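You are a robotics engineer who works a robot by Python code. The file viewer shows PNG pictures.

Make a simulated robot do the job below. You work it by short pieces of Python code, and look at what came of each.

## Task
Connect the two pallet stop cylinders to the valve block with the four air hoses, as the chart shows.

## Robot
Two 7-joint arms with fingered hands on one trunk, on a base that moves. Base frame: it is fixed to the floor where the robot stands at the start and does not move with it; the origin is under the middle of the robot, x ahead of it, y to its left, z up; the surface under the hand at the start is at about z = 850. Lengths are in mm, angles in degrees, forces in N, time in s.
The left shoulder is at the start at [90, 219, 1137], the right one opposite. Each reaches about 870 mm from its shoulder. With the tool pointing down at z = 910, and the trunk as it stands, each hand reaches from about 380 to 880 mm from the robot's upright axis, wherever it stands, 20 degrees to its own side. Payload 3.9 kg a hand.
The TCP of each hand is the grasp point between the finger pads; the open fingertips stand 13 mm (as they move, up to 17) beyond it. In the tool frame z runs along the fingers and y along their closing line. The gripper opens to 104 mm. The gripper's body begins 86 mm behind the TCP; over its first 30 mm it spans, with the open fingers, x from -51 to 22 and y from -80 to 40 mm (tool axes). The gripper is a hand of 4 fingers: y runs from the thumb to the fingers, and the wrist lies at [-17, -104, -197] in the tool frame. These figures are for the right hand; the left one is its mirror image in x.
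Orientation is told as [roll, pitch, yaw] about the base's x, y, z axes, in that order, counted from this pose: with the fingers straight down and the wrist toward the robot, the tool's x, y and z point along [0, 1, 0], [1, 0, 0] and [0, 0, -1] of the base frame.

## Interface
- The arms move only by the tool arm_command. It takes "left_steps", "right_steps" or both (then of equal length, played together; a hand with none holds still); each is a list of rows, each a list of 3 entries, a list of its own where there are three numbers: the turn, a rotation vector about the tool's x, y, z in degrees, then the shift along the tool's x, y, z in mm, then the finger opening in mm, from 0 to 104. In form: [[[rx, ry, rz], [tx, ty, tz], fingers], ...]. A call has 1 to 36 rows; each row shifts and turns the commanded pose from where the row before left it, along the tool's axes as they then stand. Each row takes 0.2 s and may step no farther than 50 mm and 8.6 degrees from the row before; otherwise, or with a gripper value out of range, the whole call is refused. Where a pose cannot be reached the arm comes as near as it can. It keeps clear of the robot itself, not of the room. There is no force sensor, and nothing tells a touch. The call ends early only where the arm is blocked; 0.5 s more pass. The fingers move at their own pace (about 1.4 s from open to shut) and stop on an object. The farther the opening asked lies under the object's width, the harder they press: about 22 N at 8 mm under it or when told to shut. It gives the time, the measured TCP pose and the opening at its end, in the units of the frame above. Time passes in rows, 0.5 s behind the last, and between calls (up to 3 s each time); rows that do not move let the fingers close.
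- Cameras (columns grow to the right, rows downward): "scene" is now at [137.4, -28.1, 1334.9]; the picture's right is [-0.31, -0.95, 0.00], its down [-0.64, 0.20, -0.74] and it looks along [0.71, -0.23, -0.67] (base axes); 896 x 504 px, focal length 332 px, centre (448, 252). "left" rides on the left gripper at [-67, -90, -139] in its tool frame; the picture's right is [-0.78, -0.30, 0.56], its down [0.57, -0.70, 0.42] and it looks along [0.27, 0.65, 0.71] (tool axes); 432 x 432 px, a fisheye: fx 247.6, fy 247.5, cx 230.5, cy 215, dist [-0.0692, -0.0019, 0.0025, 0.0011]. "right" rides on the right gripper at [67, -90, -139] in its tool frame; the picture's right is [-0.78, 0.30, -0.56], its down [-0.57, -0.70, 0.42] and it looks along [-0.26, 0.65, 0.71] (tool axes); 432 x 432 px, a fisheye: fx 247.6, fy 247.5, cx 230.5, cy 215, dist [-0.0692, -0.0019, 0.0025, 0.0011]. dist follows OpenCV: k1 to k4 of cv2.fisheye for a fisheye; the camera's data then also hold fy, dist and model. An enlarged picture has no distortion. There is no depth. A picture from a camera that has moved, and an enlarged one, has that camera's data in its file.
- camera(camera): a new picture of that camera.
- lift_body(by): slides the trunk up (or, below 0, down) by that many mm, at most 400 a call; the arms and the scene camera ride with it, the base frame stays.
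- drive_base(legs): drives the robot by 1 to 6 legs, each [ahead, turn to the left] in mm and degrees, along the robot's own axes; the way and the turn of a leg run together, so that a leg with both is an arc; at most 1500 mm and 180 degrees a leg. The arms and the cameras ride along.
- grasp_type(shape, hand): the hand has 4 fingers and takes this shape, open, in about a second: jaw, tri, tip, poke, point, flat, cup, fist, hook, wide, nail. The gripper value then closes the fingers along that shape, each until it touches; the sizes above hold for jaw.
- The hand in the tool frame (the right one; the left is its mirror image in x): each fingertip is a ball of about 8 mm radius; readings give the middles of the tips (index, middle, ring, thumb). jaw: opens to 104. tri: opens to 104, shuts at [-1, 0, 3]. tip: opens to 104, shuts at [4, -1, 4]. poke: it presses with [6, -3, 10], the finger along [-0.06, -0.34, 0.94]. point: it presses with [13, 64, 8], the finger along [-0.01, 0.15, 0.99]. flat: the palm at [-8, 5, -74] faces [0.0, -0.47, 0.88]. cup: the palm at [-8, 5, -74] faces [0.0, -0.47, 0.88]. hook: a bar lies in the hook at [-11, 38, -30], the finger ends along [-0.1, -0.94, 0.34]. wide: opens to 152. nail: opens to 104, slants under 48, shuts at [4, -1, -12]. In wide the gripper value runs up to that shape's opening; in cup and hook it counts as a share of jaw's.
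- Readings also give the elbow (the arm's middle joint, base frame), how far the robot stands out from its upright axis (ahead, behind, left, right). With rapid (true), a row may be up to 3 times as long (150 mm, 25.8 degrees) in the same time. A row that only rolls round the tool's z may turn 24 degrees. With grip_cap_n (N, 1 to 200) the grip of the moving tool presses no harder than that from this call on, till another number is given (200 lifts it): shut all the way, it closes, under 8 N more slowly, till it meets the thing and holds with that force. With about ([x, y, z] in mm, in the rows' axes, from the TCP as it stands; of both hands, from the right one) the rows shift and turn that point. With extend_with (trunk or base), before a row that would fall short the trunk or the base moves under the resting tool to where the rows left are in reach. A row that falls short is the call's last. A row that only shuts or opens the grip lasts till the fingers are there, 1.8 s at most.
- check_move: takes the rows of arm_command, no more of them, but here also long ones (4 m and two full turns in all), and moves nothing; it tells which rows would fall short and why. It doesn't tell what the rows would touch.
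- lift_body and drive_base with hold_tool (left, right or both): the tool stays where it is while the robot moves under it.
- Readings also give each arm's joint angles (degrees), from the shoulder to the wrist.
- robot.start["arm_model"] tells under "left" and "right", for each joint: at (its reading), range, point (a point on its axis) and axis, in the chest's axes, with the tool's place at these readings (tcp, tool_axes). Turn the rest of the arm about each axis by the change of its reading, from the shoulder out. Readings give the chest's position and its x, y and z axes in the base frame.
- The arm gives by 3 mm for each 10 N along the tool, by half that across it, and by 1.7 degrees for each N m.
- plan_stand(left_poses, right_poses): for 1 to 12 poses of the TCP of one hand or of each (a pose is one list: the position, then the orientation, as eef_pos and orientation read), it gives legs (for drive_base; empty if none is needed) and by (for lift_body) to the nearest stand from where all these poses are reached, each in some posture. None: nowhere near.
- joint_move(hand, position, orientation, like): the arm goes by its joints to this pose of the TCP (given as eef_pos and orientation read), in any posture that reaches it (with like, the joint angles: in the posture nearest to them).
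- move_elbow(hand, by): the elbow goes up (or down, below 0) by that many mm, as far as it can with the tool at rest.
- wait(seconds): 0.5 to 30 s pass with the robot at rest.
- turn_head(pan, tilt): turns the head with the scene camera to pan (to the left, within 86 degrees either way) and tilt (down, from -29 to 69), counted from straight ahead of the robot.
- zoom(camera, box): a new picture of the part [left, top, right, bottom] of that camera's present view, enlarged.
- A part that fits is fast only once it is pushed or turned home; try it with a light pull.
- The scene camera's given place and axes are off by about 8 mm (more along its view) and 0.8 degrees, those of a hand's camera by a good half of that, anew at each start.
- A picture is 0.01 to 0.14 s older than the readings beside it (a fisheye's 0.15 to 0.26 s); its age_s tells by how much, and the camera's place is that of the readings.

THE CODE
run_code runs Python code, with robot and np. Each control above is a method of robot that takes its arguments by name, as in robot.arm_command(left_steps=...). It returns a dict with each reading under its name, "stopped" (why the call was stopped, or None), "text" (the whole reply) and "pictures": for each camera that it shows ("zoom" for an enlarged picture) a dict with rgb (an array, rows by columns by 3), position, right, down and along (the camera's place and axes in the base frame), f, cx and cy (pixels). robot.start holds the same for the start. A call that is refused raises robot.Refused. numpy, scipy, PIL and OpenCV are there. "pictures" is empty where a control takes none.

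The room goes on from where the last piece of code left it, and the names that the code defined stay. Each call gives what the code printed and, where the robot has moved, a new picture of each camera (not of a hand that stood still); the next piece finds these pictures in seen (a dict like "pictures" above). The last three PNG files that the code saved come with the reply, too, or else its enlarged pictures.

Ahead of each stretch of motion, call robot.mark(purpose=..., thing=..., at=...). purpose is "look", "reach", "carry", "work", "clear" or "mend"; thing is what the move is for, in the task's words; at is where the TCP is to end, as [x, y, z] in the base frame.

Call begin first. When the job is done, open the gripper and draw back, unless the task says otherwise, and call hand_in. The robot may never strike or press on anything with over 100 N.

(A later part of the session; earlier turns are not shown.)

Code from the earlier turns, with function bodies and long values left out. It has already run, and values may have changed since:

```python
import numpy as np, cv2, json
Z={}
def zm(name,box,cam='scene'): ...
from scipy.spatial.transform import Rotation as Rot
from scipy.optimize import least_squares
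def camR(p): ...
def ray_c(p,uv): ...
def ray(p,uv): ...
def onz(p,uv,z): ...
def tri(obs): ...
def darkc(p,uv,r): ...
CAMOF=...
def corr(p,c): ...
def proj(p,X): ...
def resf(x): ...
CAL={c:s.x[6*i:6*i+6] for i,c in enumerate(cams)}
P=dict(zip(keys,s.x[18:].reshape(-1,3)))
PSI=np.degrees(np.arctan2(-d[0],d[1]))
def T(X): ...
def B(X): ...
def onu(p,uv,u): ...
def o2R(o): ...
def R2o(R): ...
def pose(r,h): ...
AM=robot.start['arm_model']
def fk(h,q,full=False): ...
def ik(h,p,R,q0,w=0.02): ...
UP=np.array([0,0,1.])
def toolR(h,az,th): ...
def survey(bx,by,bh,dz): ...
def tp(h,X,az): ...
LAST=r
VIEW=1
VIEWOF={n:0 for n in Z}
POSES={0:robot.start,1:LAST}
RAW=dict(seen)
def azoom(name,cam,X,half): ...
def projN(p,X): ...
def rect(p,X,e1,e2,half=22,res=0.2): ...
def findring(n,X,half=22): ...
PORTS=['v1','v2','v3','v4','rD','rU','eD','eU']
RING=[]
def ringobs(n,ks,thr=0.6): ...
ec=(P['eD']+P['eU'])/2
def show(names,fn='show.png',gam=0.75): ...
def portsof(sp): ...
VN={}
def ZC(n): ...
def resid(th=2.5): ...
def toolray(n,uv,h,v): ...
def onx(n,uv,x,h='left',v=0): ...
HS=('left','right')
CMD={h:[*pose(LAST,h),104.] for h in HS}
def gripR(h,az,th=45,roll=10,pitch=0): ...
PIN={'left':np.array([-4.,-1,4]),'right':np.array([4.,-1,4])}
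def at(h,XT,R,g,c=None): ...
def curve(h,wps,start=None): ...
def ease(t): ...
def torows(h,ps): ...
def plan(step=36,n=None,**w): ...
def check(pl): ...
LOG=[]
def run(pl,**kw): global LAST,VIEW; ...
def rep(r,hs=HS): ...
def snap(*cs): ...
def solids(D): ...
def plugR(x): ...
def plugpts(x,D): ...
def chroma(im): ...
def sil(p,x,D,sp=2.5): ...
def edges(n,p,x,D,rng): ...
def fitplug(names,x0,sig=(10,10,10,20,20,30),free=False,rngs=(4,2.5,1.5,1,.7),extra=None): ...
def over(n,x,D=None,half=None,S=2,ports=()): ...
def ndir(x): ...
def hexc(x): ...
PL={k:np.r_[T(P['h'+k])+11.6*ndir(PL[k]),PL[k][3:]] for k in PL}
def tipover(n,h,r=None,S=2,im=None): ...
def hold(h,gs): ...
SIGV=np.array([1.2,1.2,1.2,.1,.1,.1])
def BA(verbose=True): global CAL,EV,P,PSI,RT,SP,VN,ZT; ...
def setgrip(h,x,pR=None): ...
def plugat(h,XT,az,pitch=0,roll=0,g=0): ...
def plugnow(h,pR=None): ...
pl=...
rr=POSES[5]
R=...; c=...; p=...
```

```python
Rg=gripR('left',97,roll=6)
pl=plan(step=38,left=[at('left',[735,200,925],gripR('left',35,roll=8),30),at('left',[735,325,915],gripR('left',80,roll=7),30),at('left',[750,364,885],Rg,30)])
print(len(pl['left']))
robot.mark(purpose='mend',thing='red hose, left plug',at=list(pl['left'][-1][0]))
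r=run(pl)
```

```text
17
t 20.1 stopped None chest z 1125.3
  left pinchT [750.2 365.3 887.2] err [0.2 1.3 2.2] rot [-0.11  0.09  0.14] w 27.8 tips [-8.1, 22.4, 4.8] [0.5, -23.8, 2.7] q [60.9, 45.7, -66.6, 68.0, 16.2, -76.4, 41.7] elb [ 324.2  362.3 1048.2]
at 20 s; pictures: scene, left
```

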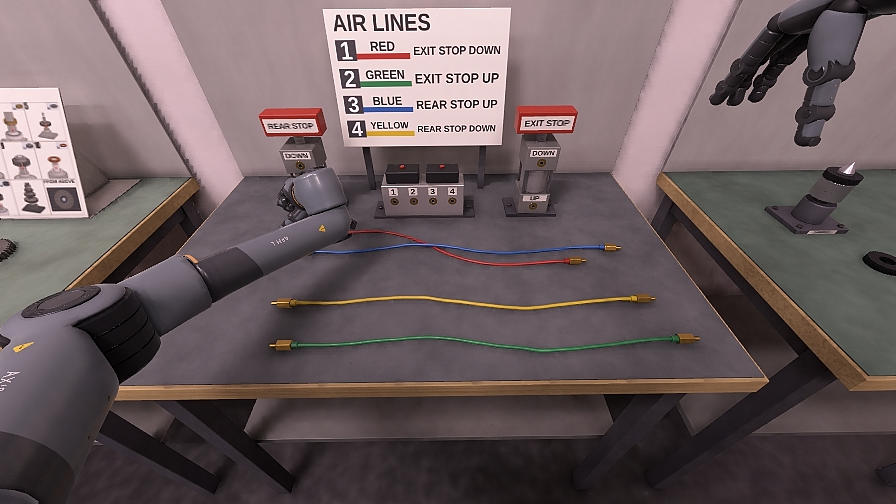

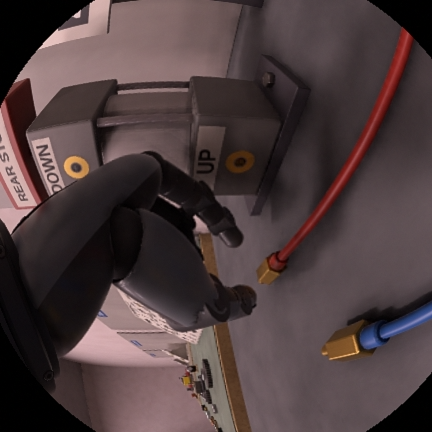

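```python
def locate(cam,obs):
    # obs: list of (name, world point, uv); fits this view's pose noise only
    key=(cam,VIEWOF[obs[0][0]])
    def f(v):
        r=[v/SIGV]
        for n,X,uv in obs:
            p=corr(Z[n],CAL[cam]+v);sc=p['f']/(camR(p)[:,2]@(X-p['position']));r.append((projN(p,X)-uv)/max(.4,.12*sc))
        return np.concatenate(r)
    s=least_squares(f,np.zeros(6),loss='soft_l1',f_scale=2);VN[key]=s.x;print('VN',key,np.array2string(s.x,precision=2),'res',np.array2string(s.fun[6:],precision=1))
def seerings(cam,ks,half=42,thr=0.8):
    obs=[]
    for k in ks:
        n='%s%d%s'%(cam[0],VIEW,k);azoom(n,cam,P[k],half);uv,sc,ab,im=findring(n,P[k]);print(n,round(float(sc),2),np.array(ab))
        if sc>thr: obs.append((n,P[k],uv));RING.append((n,k,uv))
    if obs: locate(cam,obs)
    return obs
snap();seerings('left',['rU','rD'])
c=onz(corr(RAW['left'],CAL['left']),(268,271),857.3);print(T(c))
azoom('l6red','left',c,40);t=T(c)
x,D,ne,e=fitplug(['l6red'],[t[0],t[1]+11,857.3,85,0,0],sig=(10,10,.3,20,1,20),rngs=(6,4,2.5,1.5,1,.7));print(x,hexc(x),ne,e);PL['redL']=x
show([over('l6red',x,S=1)],'a.png')
c=ZC('l6red');print('cam in cmd tool',CMD['left'][1].T@(c['position']-CMD['left'][0]))
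```

```text
l6rU 0.88 [-0.8 -0.5]
l6rD 0.95 [-0.9  0.3]
VN ('left', 6) [ 0.53 -0.25 -1.6   0.   -0.    0.03] res [ 0.2  0.1 -0.1 -0.1]
[752.  382.3 857.3]
[750.3 386.7 856.9  86.7   0.4  -1.4] [749.6 375.1 856.8] [157] 0.32655575210942545
cam in cmd tool [ -62.5  -81.8 -132.5]
at 20 s; pictures: a.png
```

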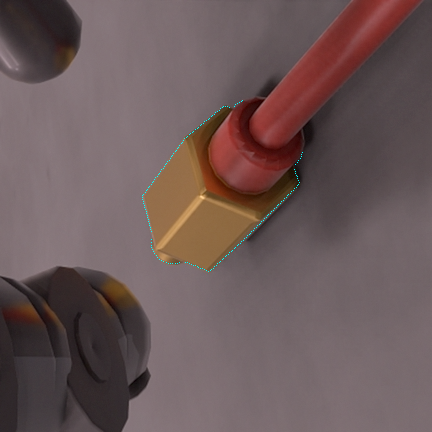

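```python
Rg=gripR('left',97,roll=6)
pl=plan(step=10,left=[at('left',[750.2,371.5,872],Rg,30),at('left',[750.2,372,857.6],Rg,29)])
robot.mark(purpose='mend',thing='red hose, left plug',at=list(pl['left'][-1][0]))
r=run(pl);snap('left','scene');seerings('left',['rU','rD'])
azoom('l7f','left',B(hexc(PL['redL'])),50);show([tipover('l7f','left')],'a.png',.6)
c=ZC('l7f');print('cam in cmd tool',CMD['left'][1].T@(c['position']-CMD['left'][0]))
```

```text
t 21.6 stopped None chest z 1124.5
  left pinchT [749.6 372.5 860.7] err [-0.6  0.5  3.1] rot [ 0.04 -0.3   0.15] w 28.4 tips [-8.1, 22.4, 4.8] [0.5, -23.8, 2.7] q [58.9, 44.8, -67.3, 65.8, 14.4, -73.8, 43.6] elb [ 324.4  361.8 1042.8]
l7rU 0.93 [-2.2  0.1]
l7rD 0.9 [-2.3 -0.9]
VN ('left', 7) [ 0.14 -1.67 -0.38  0.02 -0.01  0.03] res [ 0.   0.1  0.  -0.2]
cam in cmd tool [ -61.6  -82.6 -132.6]
at 22 s; pictures: scene, left, a.png
```

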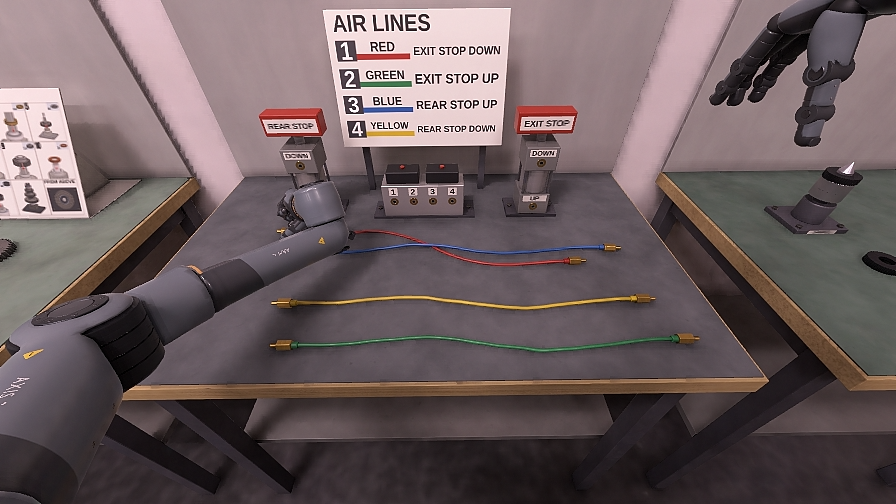

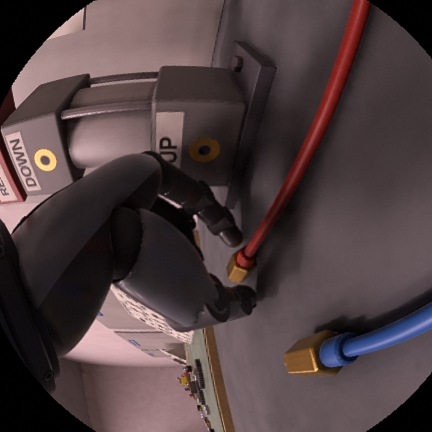

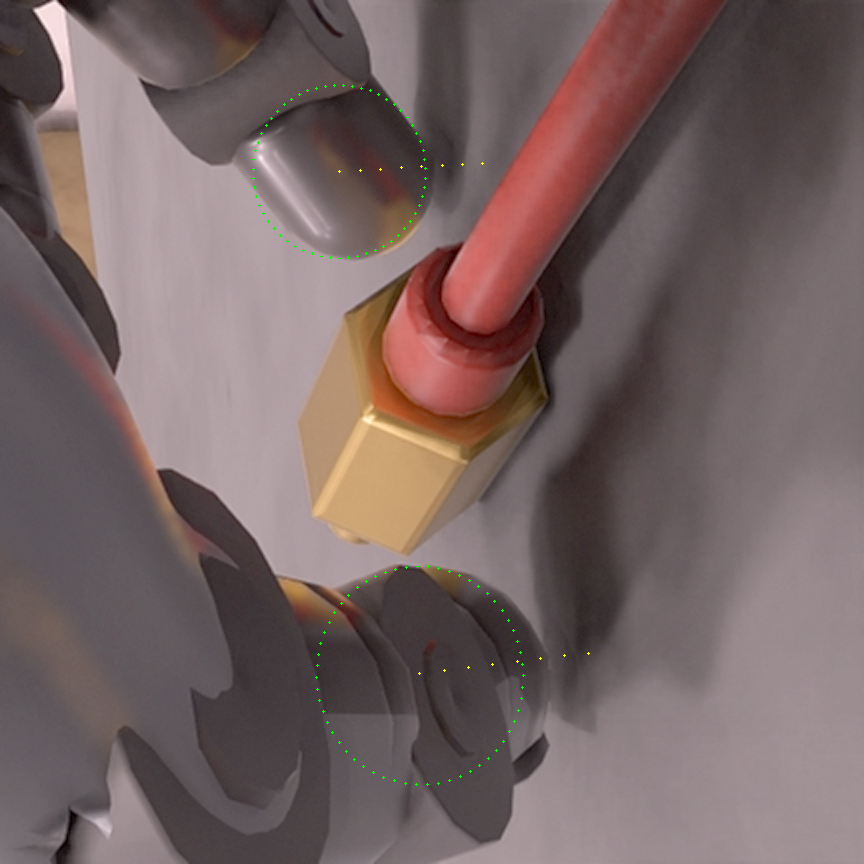

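```python
def shift(h,dT,g=None): return [CMD[h][0]+B(dT),CMD[h][1],CMD[h][2] if g is None else g]
w=shift('left',[0,0,-2.3],27)
r=run({'left':[w,[w[0],w[1],20],[w[0],w[1],0]]},grip_cap_n=10);snap('left','scene');seerings('left',['rU','rD'])
azoom('l8f','left',B(hexc(PL['redL'])),45);azoom('s8f','scene',B(hexc(PL['redL'])),42)
x,D,ne,e=fitplug(['l8f','s8f'],PL['redL'],sig=(3,3,3,10,5,30));print(x,ne,e)
c=ZC('l8f');print('cam in cmd tool',CMD['left'][1].T@(c['position']-CMD['left'][0]))
show([tipover('l8f','left')],'a.png',.6);show([over('l8f',x),over('s8f',x)],'b.png')
```

```text
t 23.3 stopped None chest z 1124.5
  left pinchT [751.  370.4 859.6] err [ 0.7 -1.6  4.3] rot [ 0.09 -0.69  0.15] w 17.7 tips [-8.0, 13.9, 3.5] [1.1, -13.1, 1.3] q [58.8, 44.6, -67.4, 65.5, 14.0, -73.5, 43.9] elb [ 326.   361.8 1044.8]
l8rU 0.89 [-1.4 -0.3]
l8rD 0.91 [-1.6 -0. ]
VN ('left', 8) [ 0.55 -0.74 -1.41  0.01 -0.01  0.04] res [ 0.1  0.2 -0.1 -0.2]
[752.4 385.6 857.2  85.2  -0.6   0.4] [86, 44] 0.452206876682523
cam in cmd tool [ -61.3  -82.2 -134.1]
at 23 s; pictures: scene, left, a.png, b.png
```

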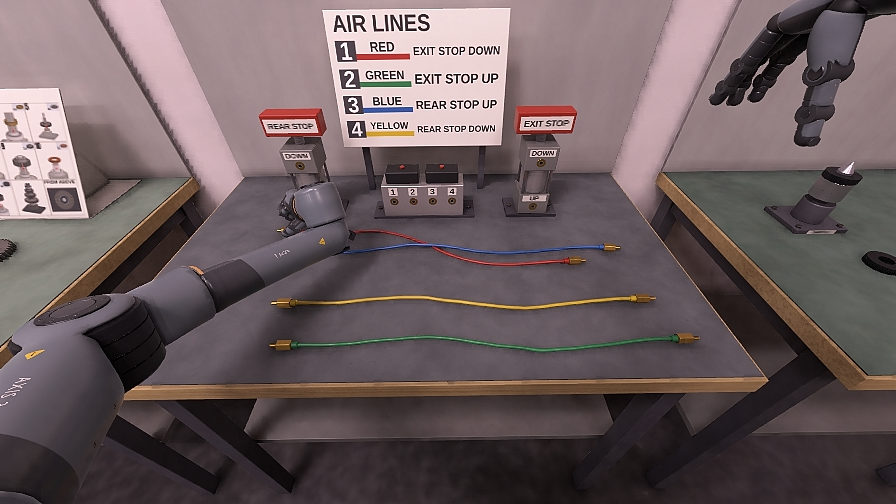

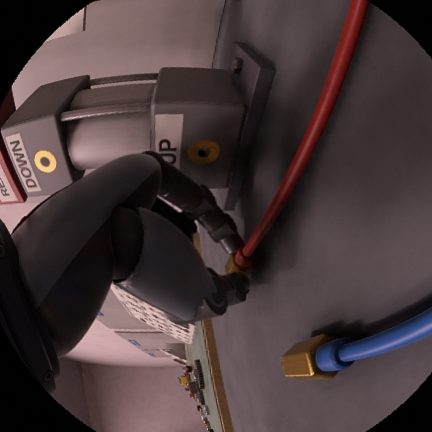

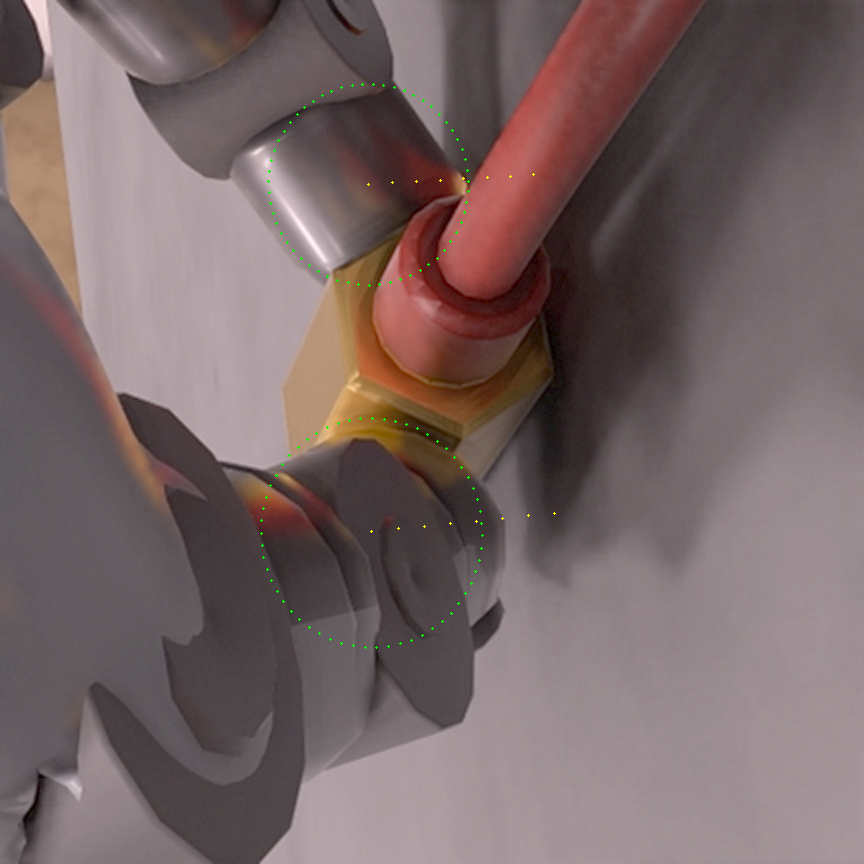

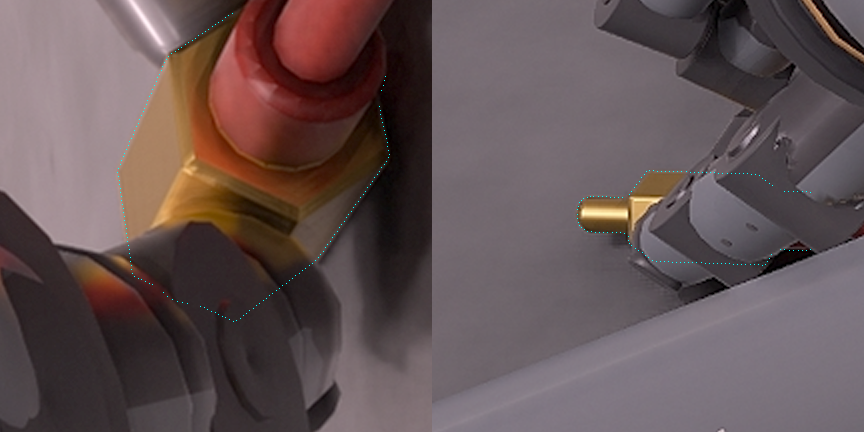

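```python
XIN=x.copy()
robot.mark(purpose='carry',thing='red hose, left plug to valve port 1',at=list(shift('left',[-3,0,26])[0]))
pl=plan(step=8,left=[shift('left',[-3,0,26])])
r=run(pl);snap('left','scene');seerings('left',['rU','rD'])
x0=XIN+np.array([-3,0,23,0,0,0])
azoom('l9f','left',B(hexc(x0)),45);azoom('s9f','scene',B(hexc(x0)),42)
x,D,ne,e=fitplug(['l9f','s9f'],x0,sig=(3,3,3,10,10,30));print(x,ne,e)
c=ZC('l9f');print('cam in cmd tool',CMD['left'][1].T@(c['position']-CMD['left'][0]))
show([tipover('l9f','left')],'a.png',.6);show([over('l9f',x),over('s9f',x)],'b.png')
```

```text
t 24.8 stopped None chest z 1123.8
  left pinchT [745.9 373.  878.9] err [-1.3  1.1 -2.4] rot [-0.21  0.07  0.13] w 0.0 tips [-7.0, 8.3, 4.4] [0.3, -9.7, 3.2] q [59.3, 46.6, -65.7, 68.8, 15.4, -75.8, 41.6] elb [ 324.7  369.1 1050.2]
l9rU 0.85 [-0.9  0.6]
l9rD 0.94 [-0.9  0.5]
VN ('left', 9) [-0.36 -0.54 -0.77  0.01 -0.01 -0.  ] res [ 0.  -0.  -0.1 -0. ]
[746.5 386.4 881.2  84.3  -1.9 -13.1] [22, 0] 0.4546862214660984
cam in cmd tool [ -62.9  -82.6 -129.9]
at 25 s; pictures: scene, left, a.png, b.png
```

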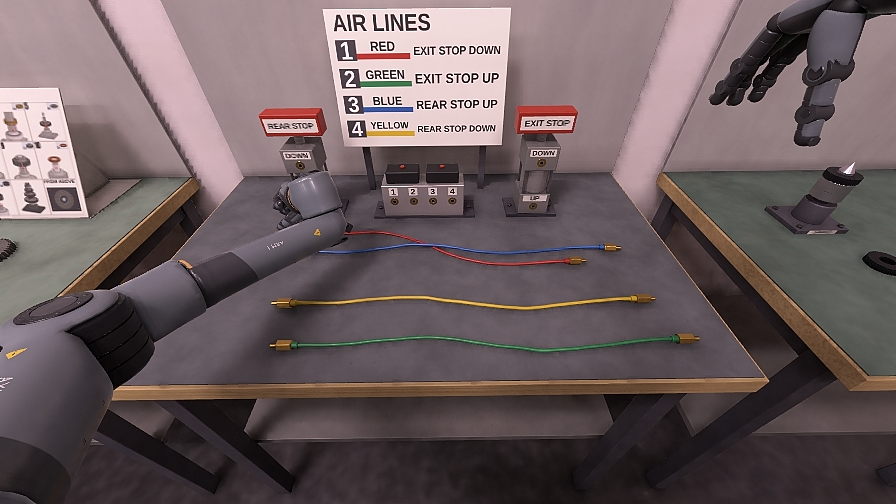

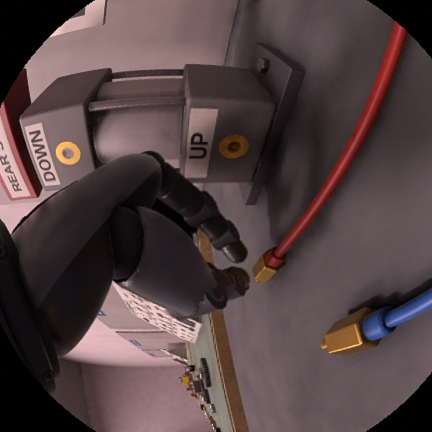

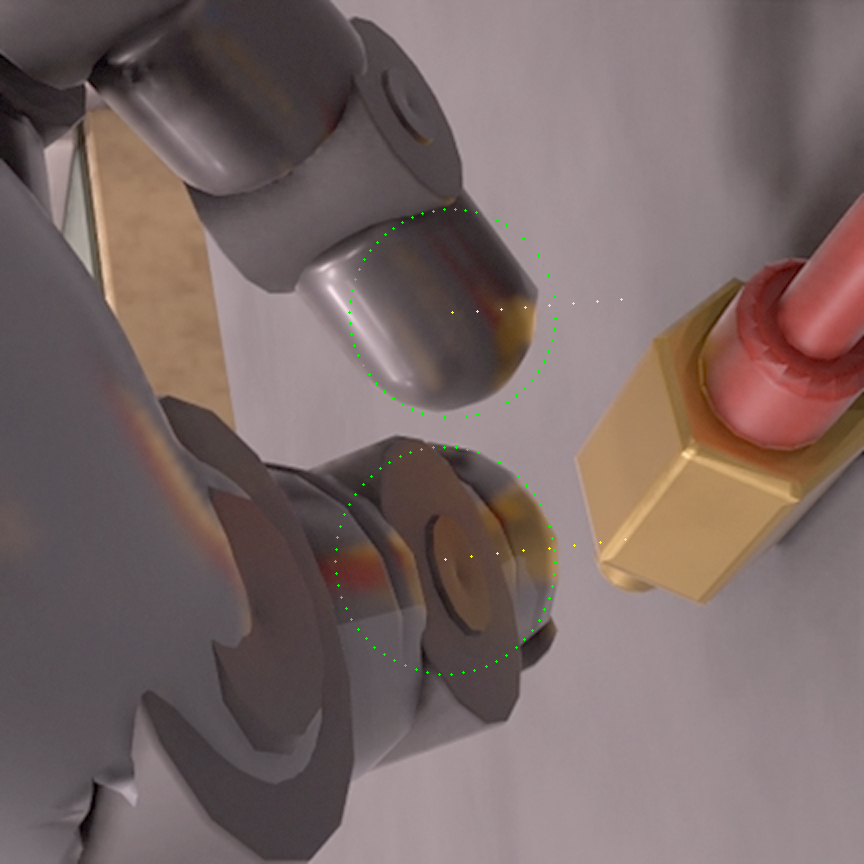

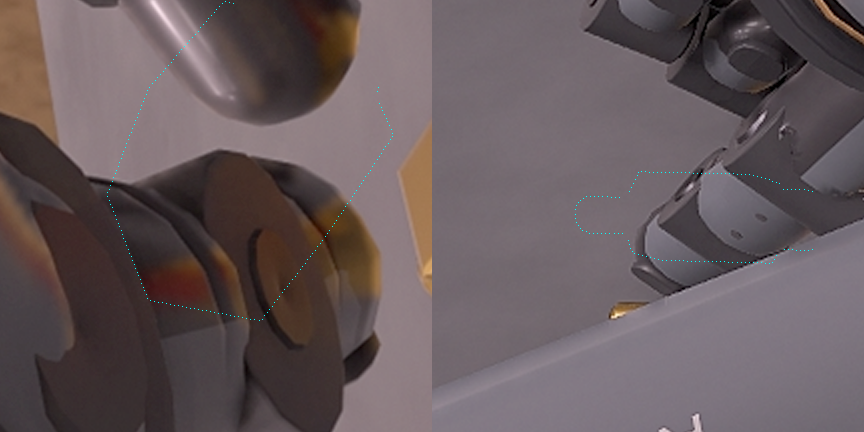

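```python
def toolI(h,az,th):
    n=np.array([np.cos(np.radians(az)),np.sin(np.radians(az)),0]);s,c=np.sin(np.radians(th)),np.cos(np.radians(th))
    z=n*s-UP*c;idx=n*c+UP*s;x=idx if h=='right' else -idx
    return np.array([x,np.cross(z,x),z]).T
tI={'right':[('redL',[750,372,848],90),('v1',[789,124,890],0),('blueL',[677,305,848],90),('rU',[789,319,872],0),('yelL',[534,299,848],90),('rD',[789,319,985],0),('grnL',[443,267,848],90),('v2',[789,78,890],0)],
'left':[('blueR',[678,-352,848],-90),('v3',[789,32,890],0),('yelR',[533,-360,848],-90),('v4',[789,-14,890],0),('grnR',[446,-392,848],-90),('eU',[789,-209,872],0),('redR',[638,-264,848],-90),('eD',[789,-209,985],0)]}
def ikfast(h,p,R,q0,it=60):
    lo,hi=np.array(AM[h]['range']).T;q=np.array(q0,float);mid=(lo+hi)/2;hw=(hi-lo)/2
    for i in range(it):
        a,b,pts,ax=fk(h,q,True);e=np.r_[(p-a)/200,Rot.from_matrix(R@b.T).as_rotvec()]
        J=np.r_[np.cross(ax,a-pts).T/200,ax.T];u=(q-mid)/hw;W=np.diag(np.clip(1-np.abs(u)**8,0.05,1))
        Jp=W@J.T@np.linalg.inv(J@W@J.T+1e-3*np.eye(6));n=np.linalg.norm(e)
        dq=Jp@(e*min(1,.5/(n+1e-9)))+(np.eye(7)-Jp@J)@(-u**5*0.25*(i<it-8))
        q=np.clip(q+np.degrees(dq),lo,hi)
    a,b,pts,ax=fk(h,q,True);err=np.linalg.norm(p-a)+3*np.degrees(Rot.from_matrix(R@b.T).magnitude())
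    return q,err,np.minimum(q-lo,hi-q),pts
def survey2(h,u,v,hd,dz,th=8,verbose=False):
    Rb=Rot.from_euler('z',hd,degrees=True).as_matrix();c=np.array([u,v,1122.7+dz]);out=[]
    for nm,X,az in tI[h]:
        q0=[60,45,-30,90,60,-100,50] if az else [70,45,-60,60,20,-90,130]
        q,e,m,pts=ikfast(h,Rb.T@(np.array(X)-c),Rb.T@toolI(h,az,th),q0)
        out.append(-e if e>1 else min(m.min(),q[3]-25))
        if verbose: print(h,nm,round(e,1),q.round(0),'elbow',(Rb@pts[3]+c).round(0),'wrist rel',pts[5].round(0))
    return np.array(out)
import time;t0=time.time()
for hd in (0,20,40,60):
  for (u,v) in ((60,250),(60,380),(120,250),(120,380),(0,300)):
    for dz in (0,120):
        print(hd,u,v,dz,survey2('right',u,v,hd,dz).round(0))
print(time.time()-t0)
```

```text
0 60 250 0 [  35.   16.   41. -138.   19. -118.   13.   18.]
0 60 250 120 [  21.  -12.   43. -256.   35. -384.   22.   -0.]
0 60 380 0 [ 48.  20.  36. -15.   8.  -8.   1.  21.]
0 60 380 120 [  44.   13.   49. -370.   23.  -11.   10.   16.]
0 120 250 0 [ 42.  18.  35. -49.  11. -21.   8.  20.]
0 120 250 120 [ 33.  11.  44. -97.  28. -21.  18.  12.]
0 120 380 0 [ 43.  20.  23.  18.   6.  19. -71.  21.]
0 120 380 120 [50. 14. 37. 10. 15. 18.  5. 16.]
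0 0 300 0 [  25. -340.   46. -434.   24. -194.    8.  -32.]
0 0 300 120 [  -2. -262.   44. -177.   39. -554.   22. -609.]
20 60 250 0 [40. 18. 28. 15.  7. 12.  2. 18.]
20 60 250 120 [ 51.  13.  42. -19.  22.  14.  12.  15.]
20 60 380 0 [  38.   20.   19.   16.    2.   17. -148.   21.]
20 60 380 120 [52. 18. 33.  9. 11. 16.  2. 20.]
20 120 250 0 [ 35.   9.  17.   8.   8.  13. -10.  13.]
20 120 250 120 [44. 10. 32.  7. 17.  8. 10. 12.]
20 120 380 0 [  25.   17.    9.    6.  -58.   11. -343.   19.]
20 120 380 120 [39. 15. 23.  8.  6.  6. -6. 18.]
20 0 300 0 [ 46.  20.  36. -68.   9. -14.   2.  20.]
20 0 300 120 [  43.   16.   50. -366.   24.  -92.   11.   21.]
40 60 250 0 [  33.   16.   14.    6.    1.   12. -115.   18.]
40 60 250 120 [47. 14. 28.  8. 11.  6.  4. 16.]
40 60 380 0 [  25.   27.   10.   10. -115.   11. -227.   29.]
40 60 380 120 [ 37.  21.  23.  11.   5.  10. -73.  26.]
40 120 250 0 [  22.    8.    6.  -11.  -35.    4. -148.   12.]
40 120 250 120 [ 36.   9.  20.   0.   8. -10.   3.  11.]
40 120 380 0 [  14.   19.    0.    3. -273.    7. -244.   22.]
40 120 380 120 [ 27.  16.  15.   5.   1.   3. -12.  19.]
40 0 300 0 [  42.   20.   23.   18.    3.   14. -123.   22.]
40 0 300 120 [55. 20. 35. 12. 13. 18.  4. 22.]
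60 60 250 0 [  23.   16.    7.    4. -127.    6. -289.   17.]
60 60 250 120 [ 36.   7.  21.   7.   5.   4. -13.   9.]
60 60 380 0 [  19.   12.    5.   10. -274.   18. -239.   12.]
60 60 380 120 [  31.   14.   18.   11.    1.   10. -349.   18.]
60 120 250 0 [  13.   10.    0.  -15. -203.   -2. -369.    9.]
60 120 250 120 [ 26.   0.  13.   0.   2. -15.  -9.   3.]
60 120 380 0 [   8.    4.    7.    3. -257.   10. -261.    3.]
60 120 380 120 [ 21.   7.  10.   7. -90.   3. -10.   9.]
60 0 300 0 [  33.   25.   17.   15.  -65.    9. -261.   23.]
60 0 300 120 [45. 27. 29. 14.  8. 15. -9. 23.]
16.408063650131226
at 25 s; pictures: none, as the robot has not moved
```

```python
res=[]
for hd in (8,15,22):
  for u in (60,95):
    for v in (280,330):
      for dz in (40,90):
        m=survey2('right',u,v,hd,dz);res.append((m.min(),hd,u,v,dz));print(hd,u,v,dz,m.round(0))
res=[]
for hd in (-8,-15,-22):
  for u in (60,95):
    for v in (-220,-290):
      for dz in (40,90):
        m=survey2('left',u,v,hd,dz);print(hd,u,v,dz,m.round(0))
robot.mark(purpose='look',thing='floor to the left of the bench',at=list(CMD['left'][0]))
r=robot.turn_head(pan=62,tilt=52)
```

```text
8 60 280 40 [  47.   18.   40. -177.   15.  -45.    7.   19.]
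8 60 280 90 [ 44.  14.  45. -51.  22. -25.  11.  15.]
8 60 330 40 [47. 19. 35. -7. 11. 11.  3. 20.]
8 60 330 90 [  51.   15.   41. -135.   17.   -6.    7.   17.]
8 95 280 40 [43. 18. 33. -4. 12. 14.  5. 18.]
8 95 280 90 [ 47.  15.  39. -13.  18.  14.   9.  16.]
8 95 330 40 [44. 18. 28. 17.  9. 18.  0. 19.]
8 95 330 90 [48. 16. 34.  6. 13. 19.  4. 17.]
15 60 280 40 [45. 18. 34. -1. 11. 14.  4. 19.]
15 60 280 90 [ 49.  16.  40. -67.  17.  13.   8.  17.]
15 60 330 40 [46. 19. 29. 15.  9. 17. -5. 20.]
15 60 330 90 [50. 17. 35.  1. 13. 18.  4. 18.]
15 95 280 40 [41. 16. 27. 14. 11. 17.  1. 17.]
15 95 280 90 [45. 15. 33.  6. 14. 15.  6. 16.]
15 95 330 40 [ 43.  17.  23.  12.   7.  16. -39.  19.]
15 95 330 90 [47. 16. 29. 12. 10. 13.  1. 17.]
22 60 280 40 [43. 18. 28. 16. 10. 17.  1. 19.]
22 60 280 90 [47. 16. 34.  2. 13. 17.  5. 17.]
22 60 330 40 [ 44.  19.  24.  15.   6.  17. -51.  20.]
22 60 330 90 [49. 17. 30. 12. 10. 15.  1. 19.]
22 95 280 40 [ 40.  14.  21.   8.   8.  12. -14.  17.]
22 95 280 90 [44. 14. 28. 10. 11. 10.  3. 15.]
22 95 330 40 [ 37.  17.  18.   8.   3.  11. -86.  18.]
22 95 330 90 [ 43.  16.  24.  10.   7.   9. -15.  17.]
-8 60 -220 40 [40. 20. 24. 19. 17. -7. 34. 11.]
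-8 60 -220 90 [ 43.  17.  28.  15.  19. -18.  40.  -6.]
-8 60 -290 40 [40. 21. 20. 20. 13. 14. 28. 18.]
-8 60 -290 90 [44. 20. 28. 18. 23.  5. 34. 19.]
-8 95 -220 40 [36. 19. 21. 18. 16. 17. 28. 18.]
-8 95 -220 90 [40. 17. 24. 16. 19.  6. 34. 19.]
-8 95 -290 40 [37. 21. 16. 20. 21. 17. 21. 20.]
-8 95 -290 90 [41. 19. 24. 18. 25. 12. 27. 17.]
-15 60 -220 40 [37. 20. 22. 19. 15. 15. 28. 17.]
-15 60 -220 90 [41. 18. 25. 17. 19.  1. 34. 18.]
-15 60 -290 40 [38. 22. 16. 20. 18. 17. 22. 19.]
-15 60 -290 90 [43. 21. 23. 19. 22. 11. 28. 19.]
-15 95 -220 40 [34. 19. 18. 17. 14. 12. 22. 16.]
-15 95 -220 90 [37. 17. 22. 16. 21. 12. 29. 13.]
-15 95 -290 40 [31. 21. 13. 19. 18. 13. 16. 15.]
-15 95 -290 90 [37. 20. 20. 18. 22. 12. 22. 13.]
-22 60 -220 40 [35. 20. 19. 19. 13. 15. 22. 17.]
-22 60 -220 90 [39. 19. 24. 17. 20. 12. 29. 15.]
-22 60 -290 40 [31. 22. 12. 21. 16. 16. 17. 18.]
-22 60 -290 90 [37. 22. 19. 20. 19. 14. 23. 16.]
-22 95 -220 40 [32. 18. 15. 17. 11.  8. 17. 11.]
-22 95 -220 90 [36. 17. 21. 15. 24. 10. 24.  9.]
-22 95 -290 40 [25. 22. 13. 19. 14. 10. 12. 12.]
-22 95 -290 90 [31. 21. 16. 18. 18. 11. 18. 10.]
at 26 s; pictures: scene
```

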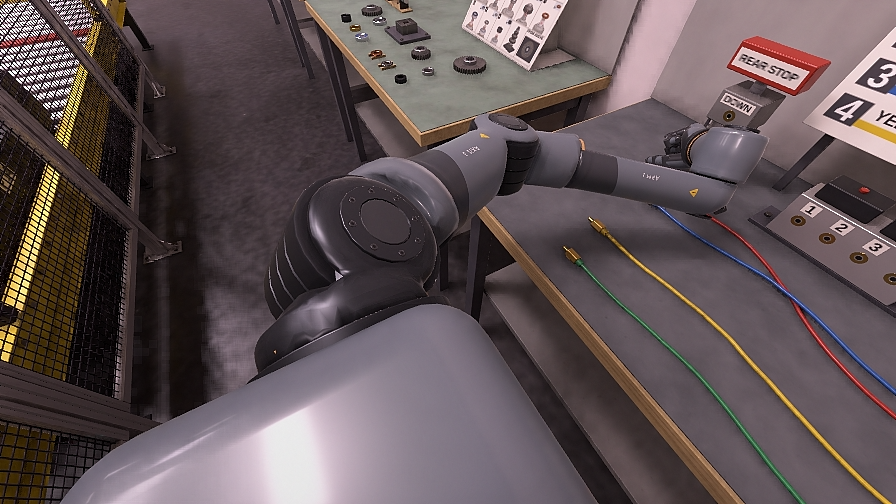

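```python
sc=corr(seen['scene'],CAL['scene'])
for uv in [(180,250),(145,250),(176,150),(165,92),(140,420),(470,313),(357,190)]: print(uv,T(onz(sc,uv,0)))
for uv in [(420,135),(610,78),(480,205)]: print('top',uv,T(onz(sc,uv,850)))
for z in (150,200,250,300): print('shelf',z,T(onz(sc,(485,295),z)),T(onz(sc,(600,470),z)))
print(r['text'])
```

```text
(180, 250) [-622.8 1644.8    0. ]
(145, 250) [-780.3 1731.4    0. ]
(176, 150) [-611.5 2609.3    0. ]
(165, 92) [-663.4 3537.7    0. ]
(140, 420) [-783.5  834.1    0. ]
(470, 313) [491.7 628.6   0. ]
(357, 190) [ 319.4 1643.1    0. ]
top (420, 135) [373.2 750.  850. ]
top (610, 78) [1007.9  742.7  850. ]
top (480, 205) [372.6 466.7 850. ]
shelf 150 [540.6 605.3 150. ] [518.5 -61.9 150. ]
shelf 200 [521.2 582.4 200. ] [500.  -56.5 200. ]
shelf 250 [501.7 559.4 250. ] [481.5 -51.  250. ]
shelf 300 [482.3 536.5 300. ] [463.  -45.6 300. ]
time_s: 26.5
left_eef_pos: [804.4, 223.5, 886.1]
left_orientation: [44.8, -5.9, -3.9]
left_gripper_width: 0.0
left_shape: tip
left_fingertips: [[-6.8, 3.6, 4.0], [11.1, -1.7, -57.1], [30.4, -4.7, -64.0], [1.9, -4.7, 1.9]]
left_joint angles: [59.4, 46.6, -65.6, 68.8, 15.4, -75.8, 41.5]
left_elbow: [389.4, 300.0, 1050.2]
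right_eef_pos: [423.3, -435.1, 1207.2]
right_orientation: [-0.1, 0.0, -11.3]
right_gripper_width: 103.8
right_shape: jaw
right_fingertips: [[11.6, 59.7, 2.6], [-11.0, 60.2, 4.0], [-34.8, 59.1, 0.3], [-1.0, -59.2, 1.3]]
right_joint angles: [48.4, 70.0, 7.0, 115.7, 75.3, -114.9, 36.0]
right_elbow: [138.5, -507.9, 1112.3]
trunk travel left (down, up): [-575.0, 365.0]
robot x, y, heading: [-0.9, -2.9, -11.2]
stands out: [790.0, 241.0, 439.0, 550.0]
chest position: [0.2, -1.2, 1123.8]
chest axes: [[0.9808, -0.1949, -0.0002], [0.1949, 0.9808, 0.0], [0.0002, -0.0001, 1.0]]
head pan, tilt: [62.1, 52.1]
at 26 s; pictures: none, as the robot has not moved
```

```python
def gripI(h,az,th=8,roll=0):
    return Rot.from_euler('z',az+PSI,degrees=True).as_matrix()@Rot.from_euler('x',roll,degrees=True).as_matrix()@toolI(h,0,th)
pl=plan(step=38,left=[[B([690,375,950]),gripR('left',92,th=30,roll=3),40],[B([440,370,1010]),gripI('left',-90,0),60]])
robot.mark(purpose='clear',thing='red hose, left plug',at=list(pl['left'][-1][0]))
r=run(pl,grip_cap_n=200)
```

```text
t 29.6 stopped None chest z 1121.3
  left pinchT [ 439.9  368.3 1005.8] err [ 0.9  2.2 -0.2] rot [ 0.1  -0.1   0.05] w 57.7 tips [-10.2, 36.3, 3.7] [-0.4, -37.5, 4.0] q [43.6, 141.0, -47.3, 143.9, 98.6, -32.0, 37.6] elb [   0.8  433.  1315.6]
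at 30 s; pictures: scene, left
```

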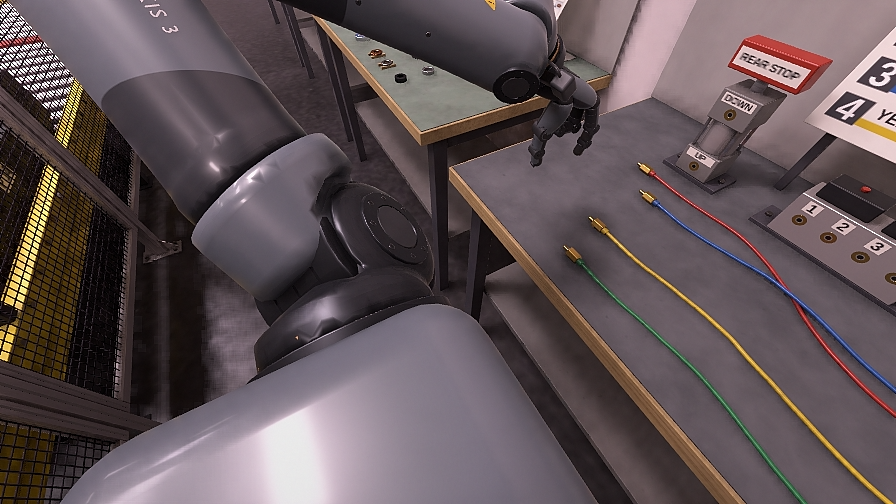

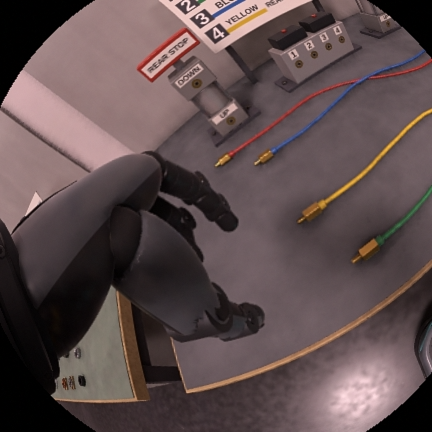

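```python
snap('left','scene');seerings('left',['rU','rD','v1','v4'],half=36)
azoom('l10red','left',B(hexc(PL['redL'])),36);azoom('s10red','scene',B(hexc(PL['redL'])),42)
x,D,ne,e=fitplug(['l10red','s10red'],PL['redL'],sig=(10,10,2,20,1,20),rngs=(6,4,2.5,1.5,1,.7));print(x,hexc(x),ne,e);PL['redL']=x
show([over('l10red',x),over('s10red',x)],'a.png')
def rebase(r,keep=None):
    for h in HS:
        if h!=keep: CMD[h][0],CMD[h][1]=pose(r,h)
def after(r):
    global LAST,VIEW
    LAST=r;VIEW+=1;POSES[VIEW]=r
robot.mark(purpose='reach',thing='red hose, left plug',at=list(B(hexc(x))))
r=robot.drive_base(legs=[[0,76.3],[293,0],[0,-58]]);print(r['stopped'],r['robot x, y, heading'])
r=robot.turn_head(pan=-28,tilt=42)
r=robot.grasp_type(shape='nail',hand='right');print(r['text']);after(r);rebase(r)
print(T(r['robot x, y, heading'][:2]+[0]),r['robot x, y, heading'][2]-PSI)
```

```text
l10rU 0.96 [-2.6  3.3]
l10rD 0.97 [-2.4  2.7]
l10v1 0.95 [-1.8  3.5]
l10v4 0.9 [-1.1  3.9]
VN ('left', 10) [ 0.2  -2.61 -0.5   0.13  0.03 -0.06] res [-0.1 -0.   0.2  0.1  0.  -0.3 -0.4 -0.1]
[740.  386.7 860.6  86.7  -0.3  -5.2] [739.4 375.1 860.6] [123, 112] 0.43807435913446824
None [121.1, 267.9, 4.4]
time_s: 40.6
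left_eef_pos: [531.9, 672.1, 1010.9]
left_orientation: [0.1, 0.0, 4.9]
left_gripper_width: 57.7
left_shape: tip
left_fingertips: [[-9.6, 36.5, 3.5], [11.1, -3.5, -46.1], [29.7, -7.5, -53.6], [-0.4, -37.5, 4.0]]
left_joint angles: [44.1, 140.6, -48.0, 144.0, 97.9, -32.3, 38.0]
left_elbow: [91.2, 695.2, 1312.8]
right_eef_pos: [647.7, -37.3, 1208.3]
right_orientation: [-0.1, -0.1, 4.4]
right_gripper_width: 98.3
right_shape: nail
right_fingertips: [[12.3, 57.8, 3.3], [-11.2, -2.3, -43.8], [-29.6, -7.9, -50.3], [-1.0, -59.2, 1.3]]
right_joint angles: [48.6, 70.1, 7.0, 115.6, 75.5, -115.0, 36.0]
right_elbow: [392.9, -186.0, 1112.0]
trunk travel left (down, up): [-576.0, 364.0]
robot x, y, heading: [121.1, 267.9, 4.5]
stands out: [566.0, 235.0, 507.0, 550.0]
chest position: [123.6, 266.1, 1123.8]
chest axes: [[0.997, 0.0778, -0.0001], [-0.0778, 0.997, 0.0], [0.0001, 0.0, 1.0]]
head pan, tilt: [-28.0, 42.0]
[ 67.5 286.1   0. ] 15.554102672678656
at 41 s; pictures: scene, right, left, a.png
```

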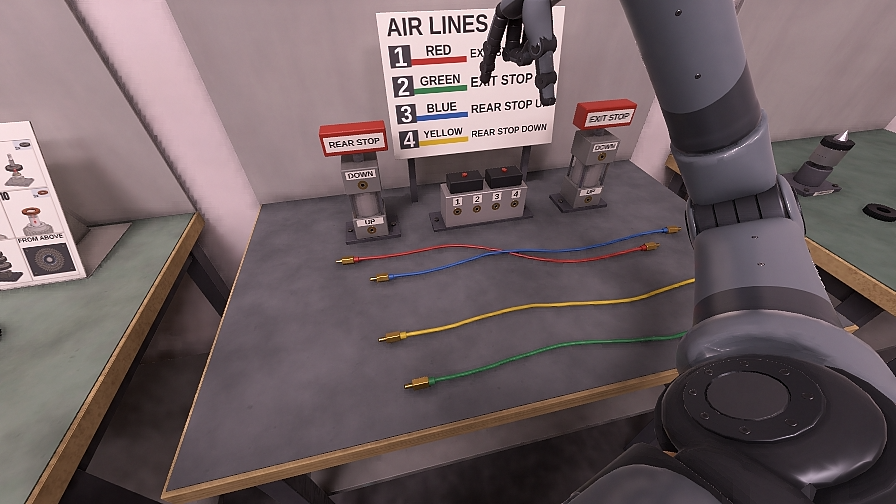

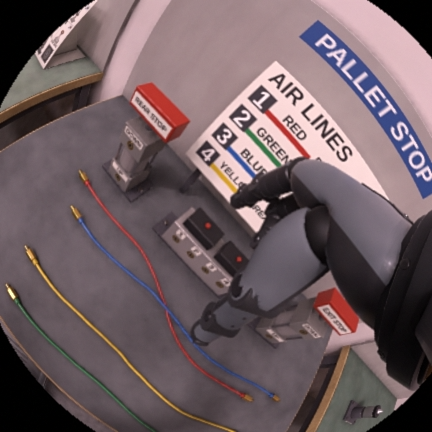

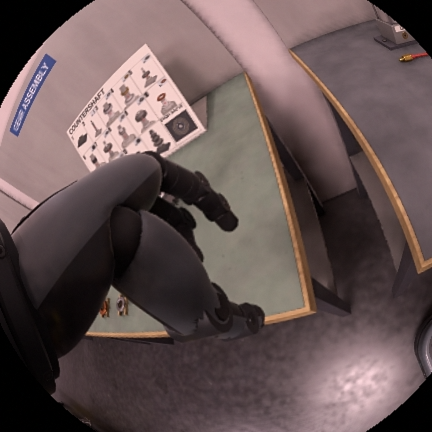

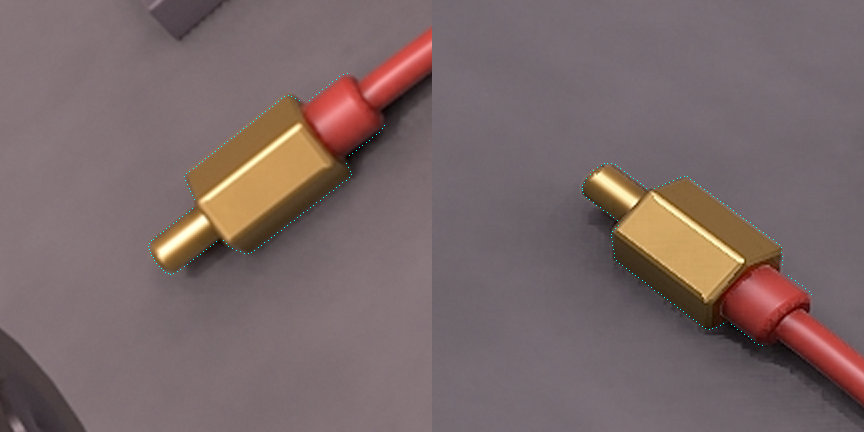

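```python
snap()
def seegroup(cam,groups,half=42,thr=0.8):
    obs=[]
    for ks in groups:
        n='%s%d%s'%(cam[0],VIEW,ks[0]);azoom(n,cam,np.mean([P[k] for k in ks],0),half)
        for k in ks:
            uv,sc,ab,im=findring(n,P[k]);print(n,k,round(float(sc),2),np.array(ab))
            if sc>thr: obs.append((n,P[k],uv));RING.append((n,k,uv))
    if obs: locate(cam,obs)
    return obs
seegroup('scene',[PORTS[:4],['rD','rU'],['eD','eU']]);seegroup('right',[PORTS[:3],['rD','rU']],half=38)
azoom('r11red','right',B(hexc(PL['redL'])),36);azoom('s11red','scene',B(hexc(PL['redL'])),42)
x,D,ne,e=fitplug(['r11red','s11red'],PL['redL'],sig=(10,10,5,20,1,20),rngs=(6,4,2.5,1.5,1,.7));print(x,hexc(x),ne,e)
show([over('r11red',x),over('s11red',x)],'a.png')
```

```text
s11v1 v1 0.96 [-0.5 -0.3]
s11v1 v2 0.96 [-0.5 -0.3]
s11v1 v3 0.96 [-0.6 -0.3]
s11v1 v4 0.96 [-0.6 -0.3]
s11rD rD 0.97 [-0.3 -0.2]
s11rD rU 0.96 [-0.3 -0.2]
s11eD eD 0.96 [-0.8 -0.3]
s11eD eU 0.96 [-0.7 -0.3]
VN ('scene', 11) [ 0.22  0.18 -0.25 -0.    0.01  0.01] res [ 0.   0.1  0.   0.1  0.1 -0.   0.  -0.1 -0.1  0.  -0.1 -0.1  0.   0.1 -0.1 -0.2]
r11v1 v1 0.96 [-0.3 -5.5]
r11v1 v2 0.96 [-0.9 -5.5]
r11v1 v3 0.96 [-1.4 -5.6]
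r11rD rD 0.96 [ 1.9 -3.9]
r11rD rU 0.95 [ 1.8 -5.4]
VN ('right', 11) [-1.    1.08 -1.92 -0.1  -0.05  0.02] res [-0.1  0.1 -0.1  0.1  0.   0.2 -0.3 -0.4  0.4  0.1]
[744.2 387.4 857.7  86.1  -1.   -0.8] [743.4 375.8 857.9] [68, 127] 0.3261911723141086
at 41 s; pictures: a.png
```

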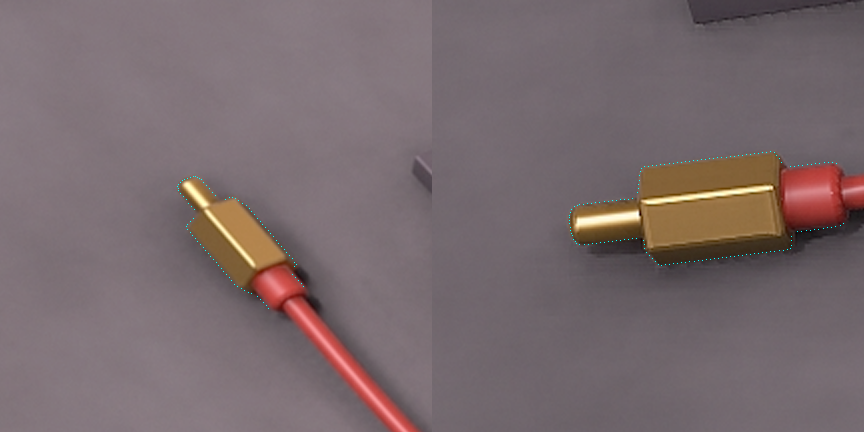

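```python
PL['redL']=x;s=BA()
CMD['right'][1]=o2R([0,0,4.45])
Rg=gripI('right',80,8)
pl=plan(step=38,right=[[B([700,340,1000]),gripI('right',84,6),29],[B([741,374,890]),Rg,29]])
print(len(pl['right']));check(pl)
```

```text
rms 0.36 max 1.5
scene [-1.96  4.29 -8.69  0.    0.06  0.57] [1.4  1.26 1.54 0.08 0.09 0.08]
left [-1.61 -0.24 11.15  0.19  0.29  0.31] [0.89 0.95 0.88 0.1  0.08 0.06]
right [-0.2   1.43 -8.81 -0.31  0.04  0.01] [1.38 1.24 1.4  0.1  0.1  0.09]
SP [ -11.16  804.15  125.27   45.98  899.51  321.18 -208.55  881.57  995.5   849.58  804.14  804.03]
sd [0.11 1.   1.47 0.09 0.83 1.46 1.7  0.83 0.8  0.83 1.03 1.03]
18
every row is in reach
right fingertips at the last pose, as now bent (base frame): [[858.0, 213.0, 889.0], [791.0, 208.0, 933.0], [779.0, 192.0, 936.0], [744.0, 245.0, 890.0]]
at 41 s; pictures: scene
```

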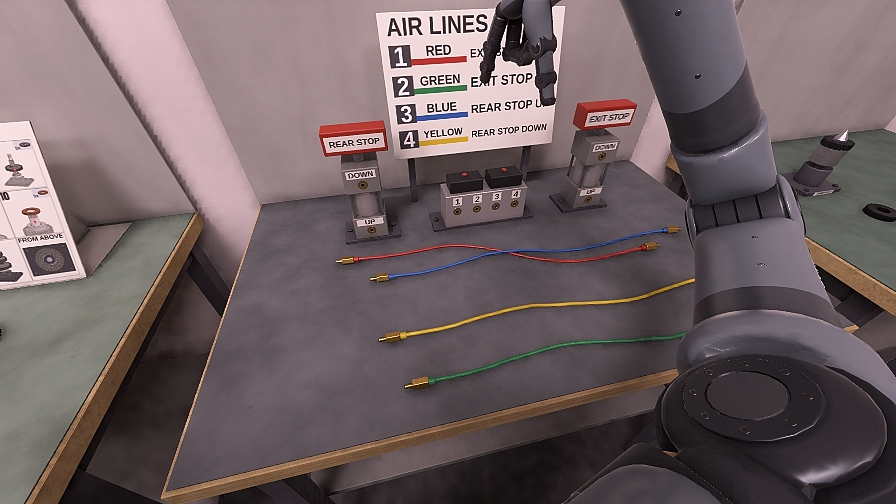

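```python
PIN['right']=np.array([4.,-1,0])
robot.mark(purpose='reach',thing='red hose, left plug',at=list(pl['right'][-1][0]))
r=run(pl);print(r['right_fingertips']);snap('right','scene')
seegroup('right',[['rU'],['rD']],half=42)
azoom('r12red','right',B(hexc(PL['redL'])),36);azoom('s12red','scene',B(hexc(PL['redL'])+[0,0,45]),42)
x,D,ne,e=fitplug(['r12red','s12red'],PL['redL'],sig=(10,10,5,20,1,20),rngs=(6,4,2.5,1.5,1,.7));print(x,hexc(x),ne,e);PL['redL']=x
azoom('r12f','right',CMD['right'][0],60)
c=ZC('r12f');print('cam in cmd tool',CMD['right'][1].T@(c['position']-CMD['right'][0]))
show([tipover('r12f','right')],'a.png',.6);show([tipover('s12red','right')],'b.png',.6)
```

```text
t 44.9 stopped None chest z 1123.6
  right pinchT [740.4 378.8 890.5] err [-0.3  0.7 -0.1] rot [ 0.   -0.    0.26] w 29.0 tips [9.2, 21.3, -11.7] [-0.6, -23.4, -13.8] q [58.6, 41.9, -58.9, 97.2, 34.4, -84.3, 90.6] elb [ 479.    36.4 1036.1]
[[9.2, 21.3, -11.7], [-11.0, -3.0, -45.6], [-29.7, -7.0, -54.4], [-0.6, -23.4, -13.8]]
r12rU rU 0.23 [-8.6 -1.5]
r12rD rD 0.97 [ 0.7 -0. ]
VN ('right', 12) [-0.38 -0.33  0.15  0.01 -0.01 -0.01] res [-0. -0.]
[743.8 388.9 857.5  86.6  -0.4  -0.1] [743.2 377.3 857.5] [219, 27] 0.256113127344697
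cam in cmd tool [  69.6  -95.1 -144.9]
at 45 s; pictures: scene, right, a.png, b.png
```

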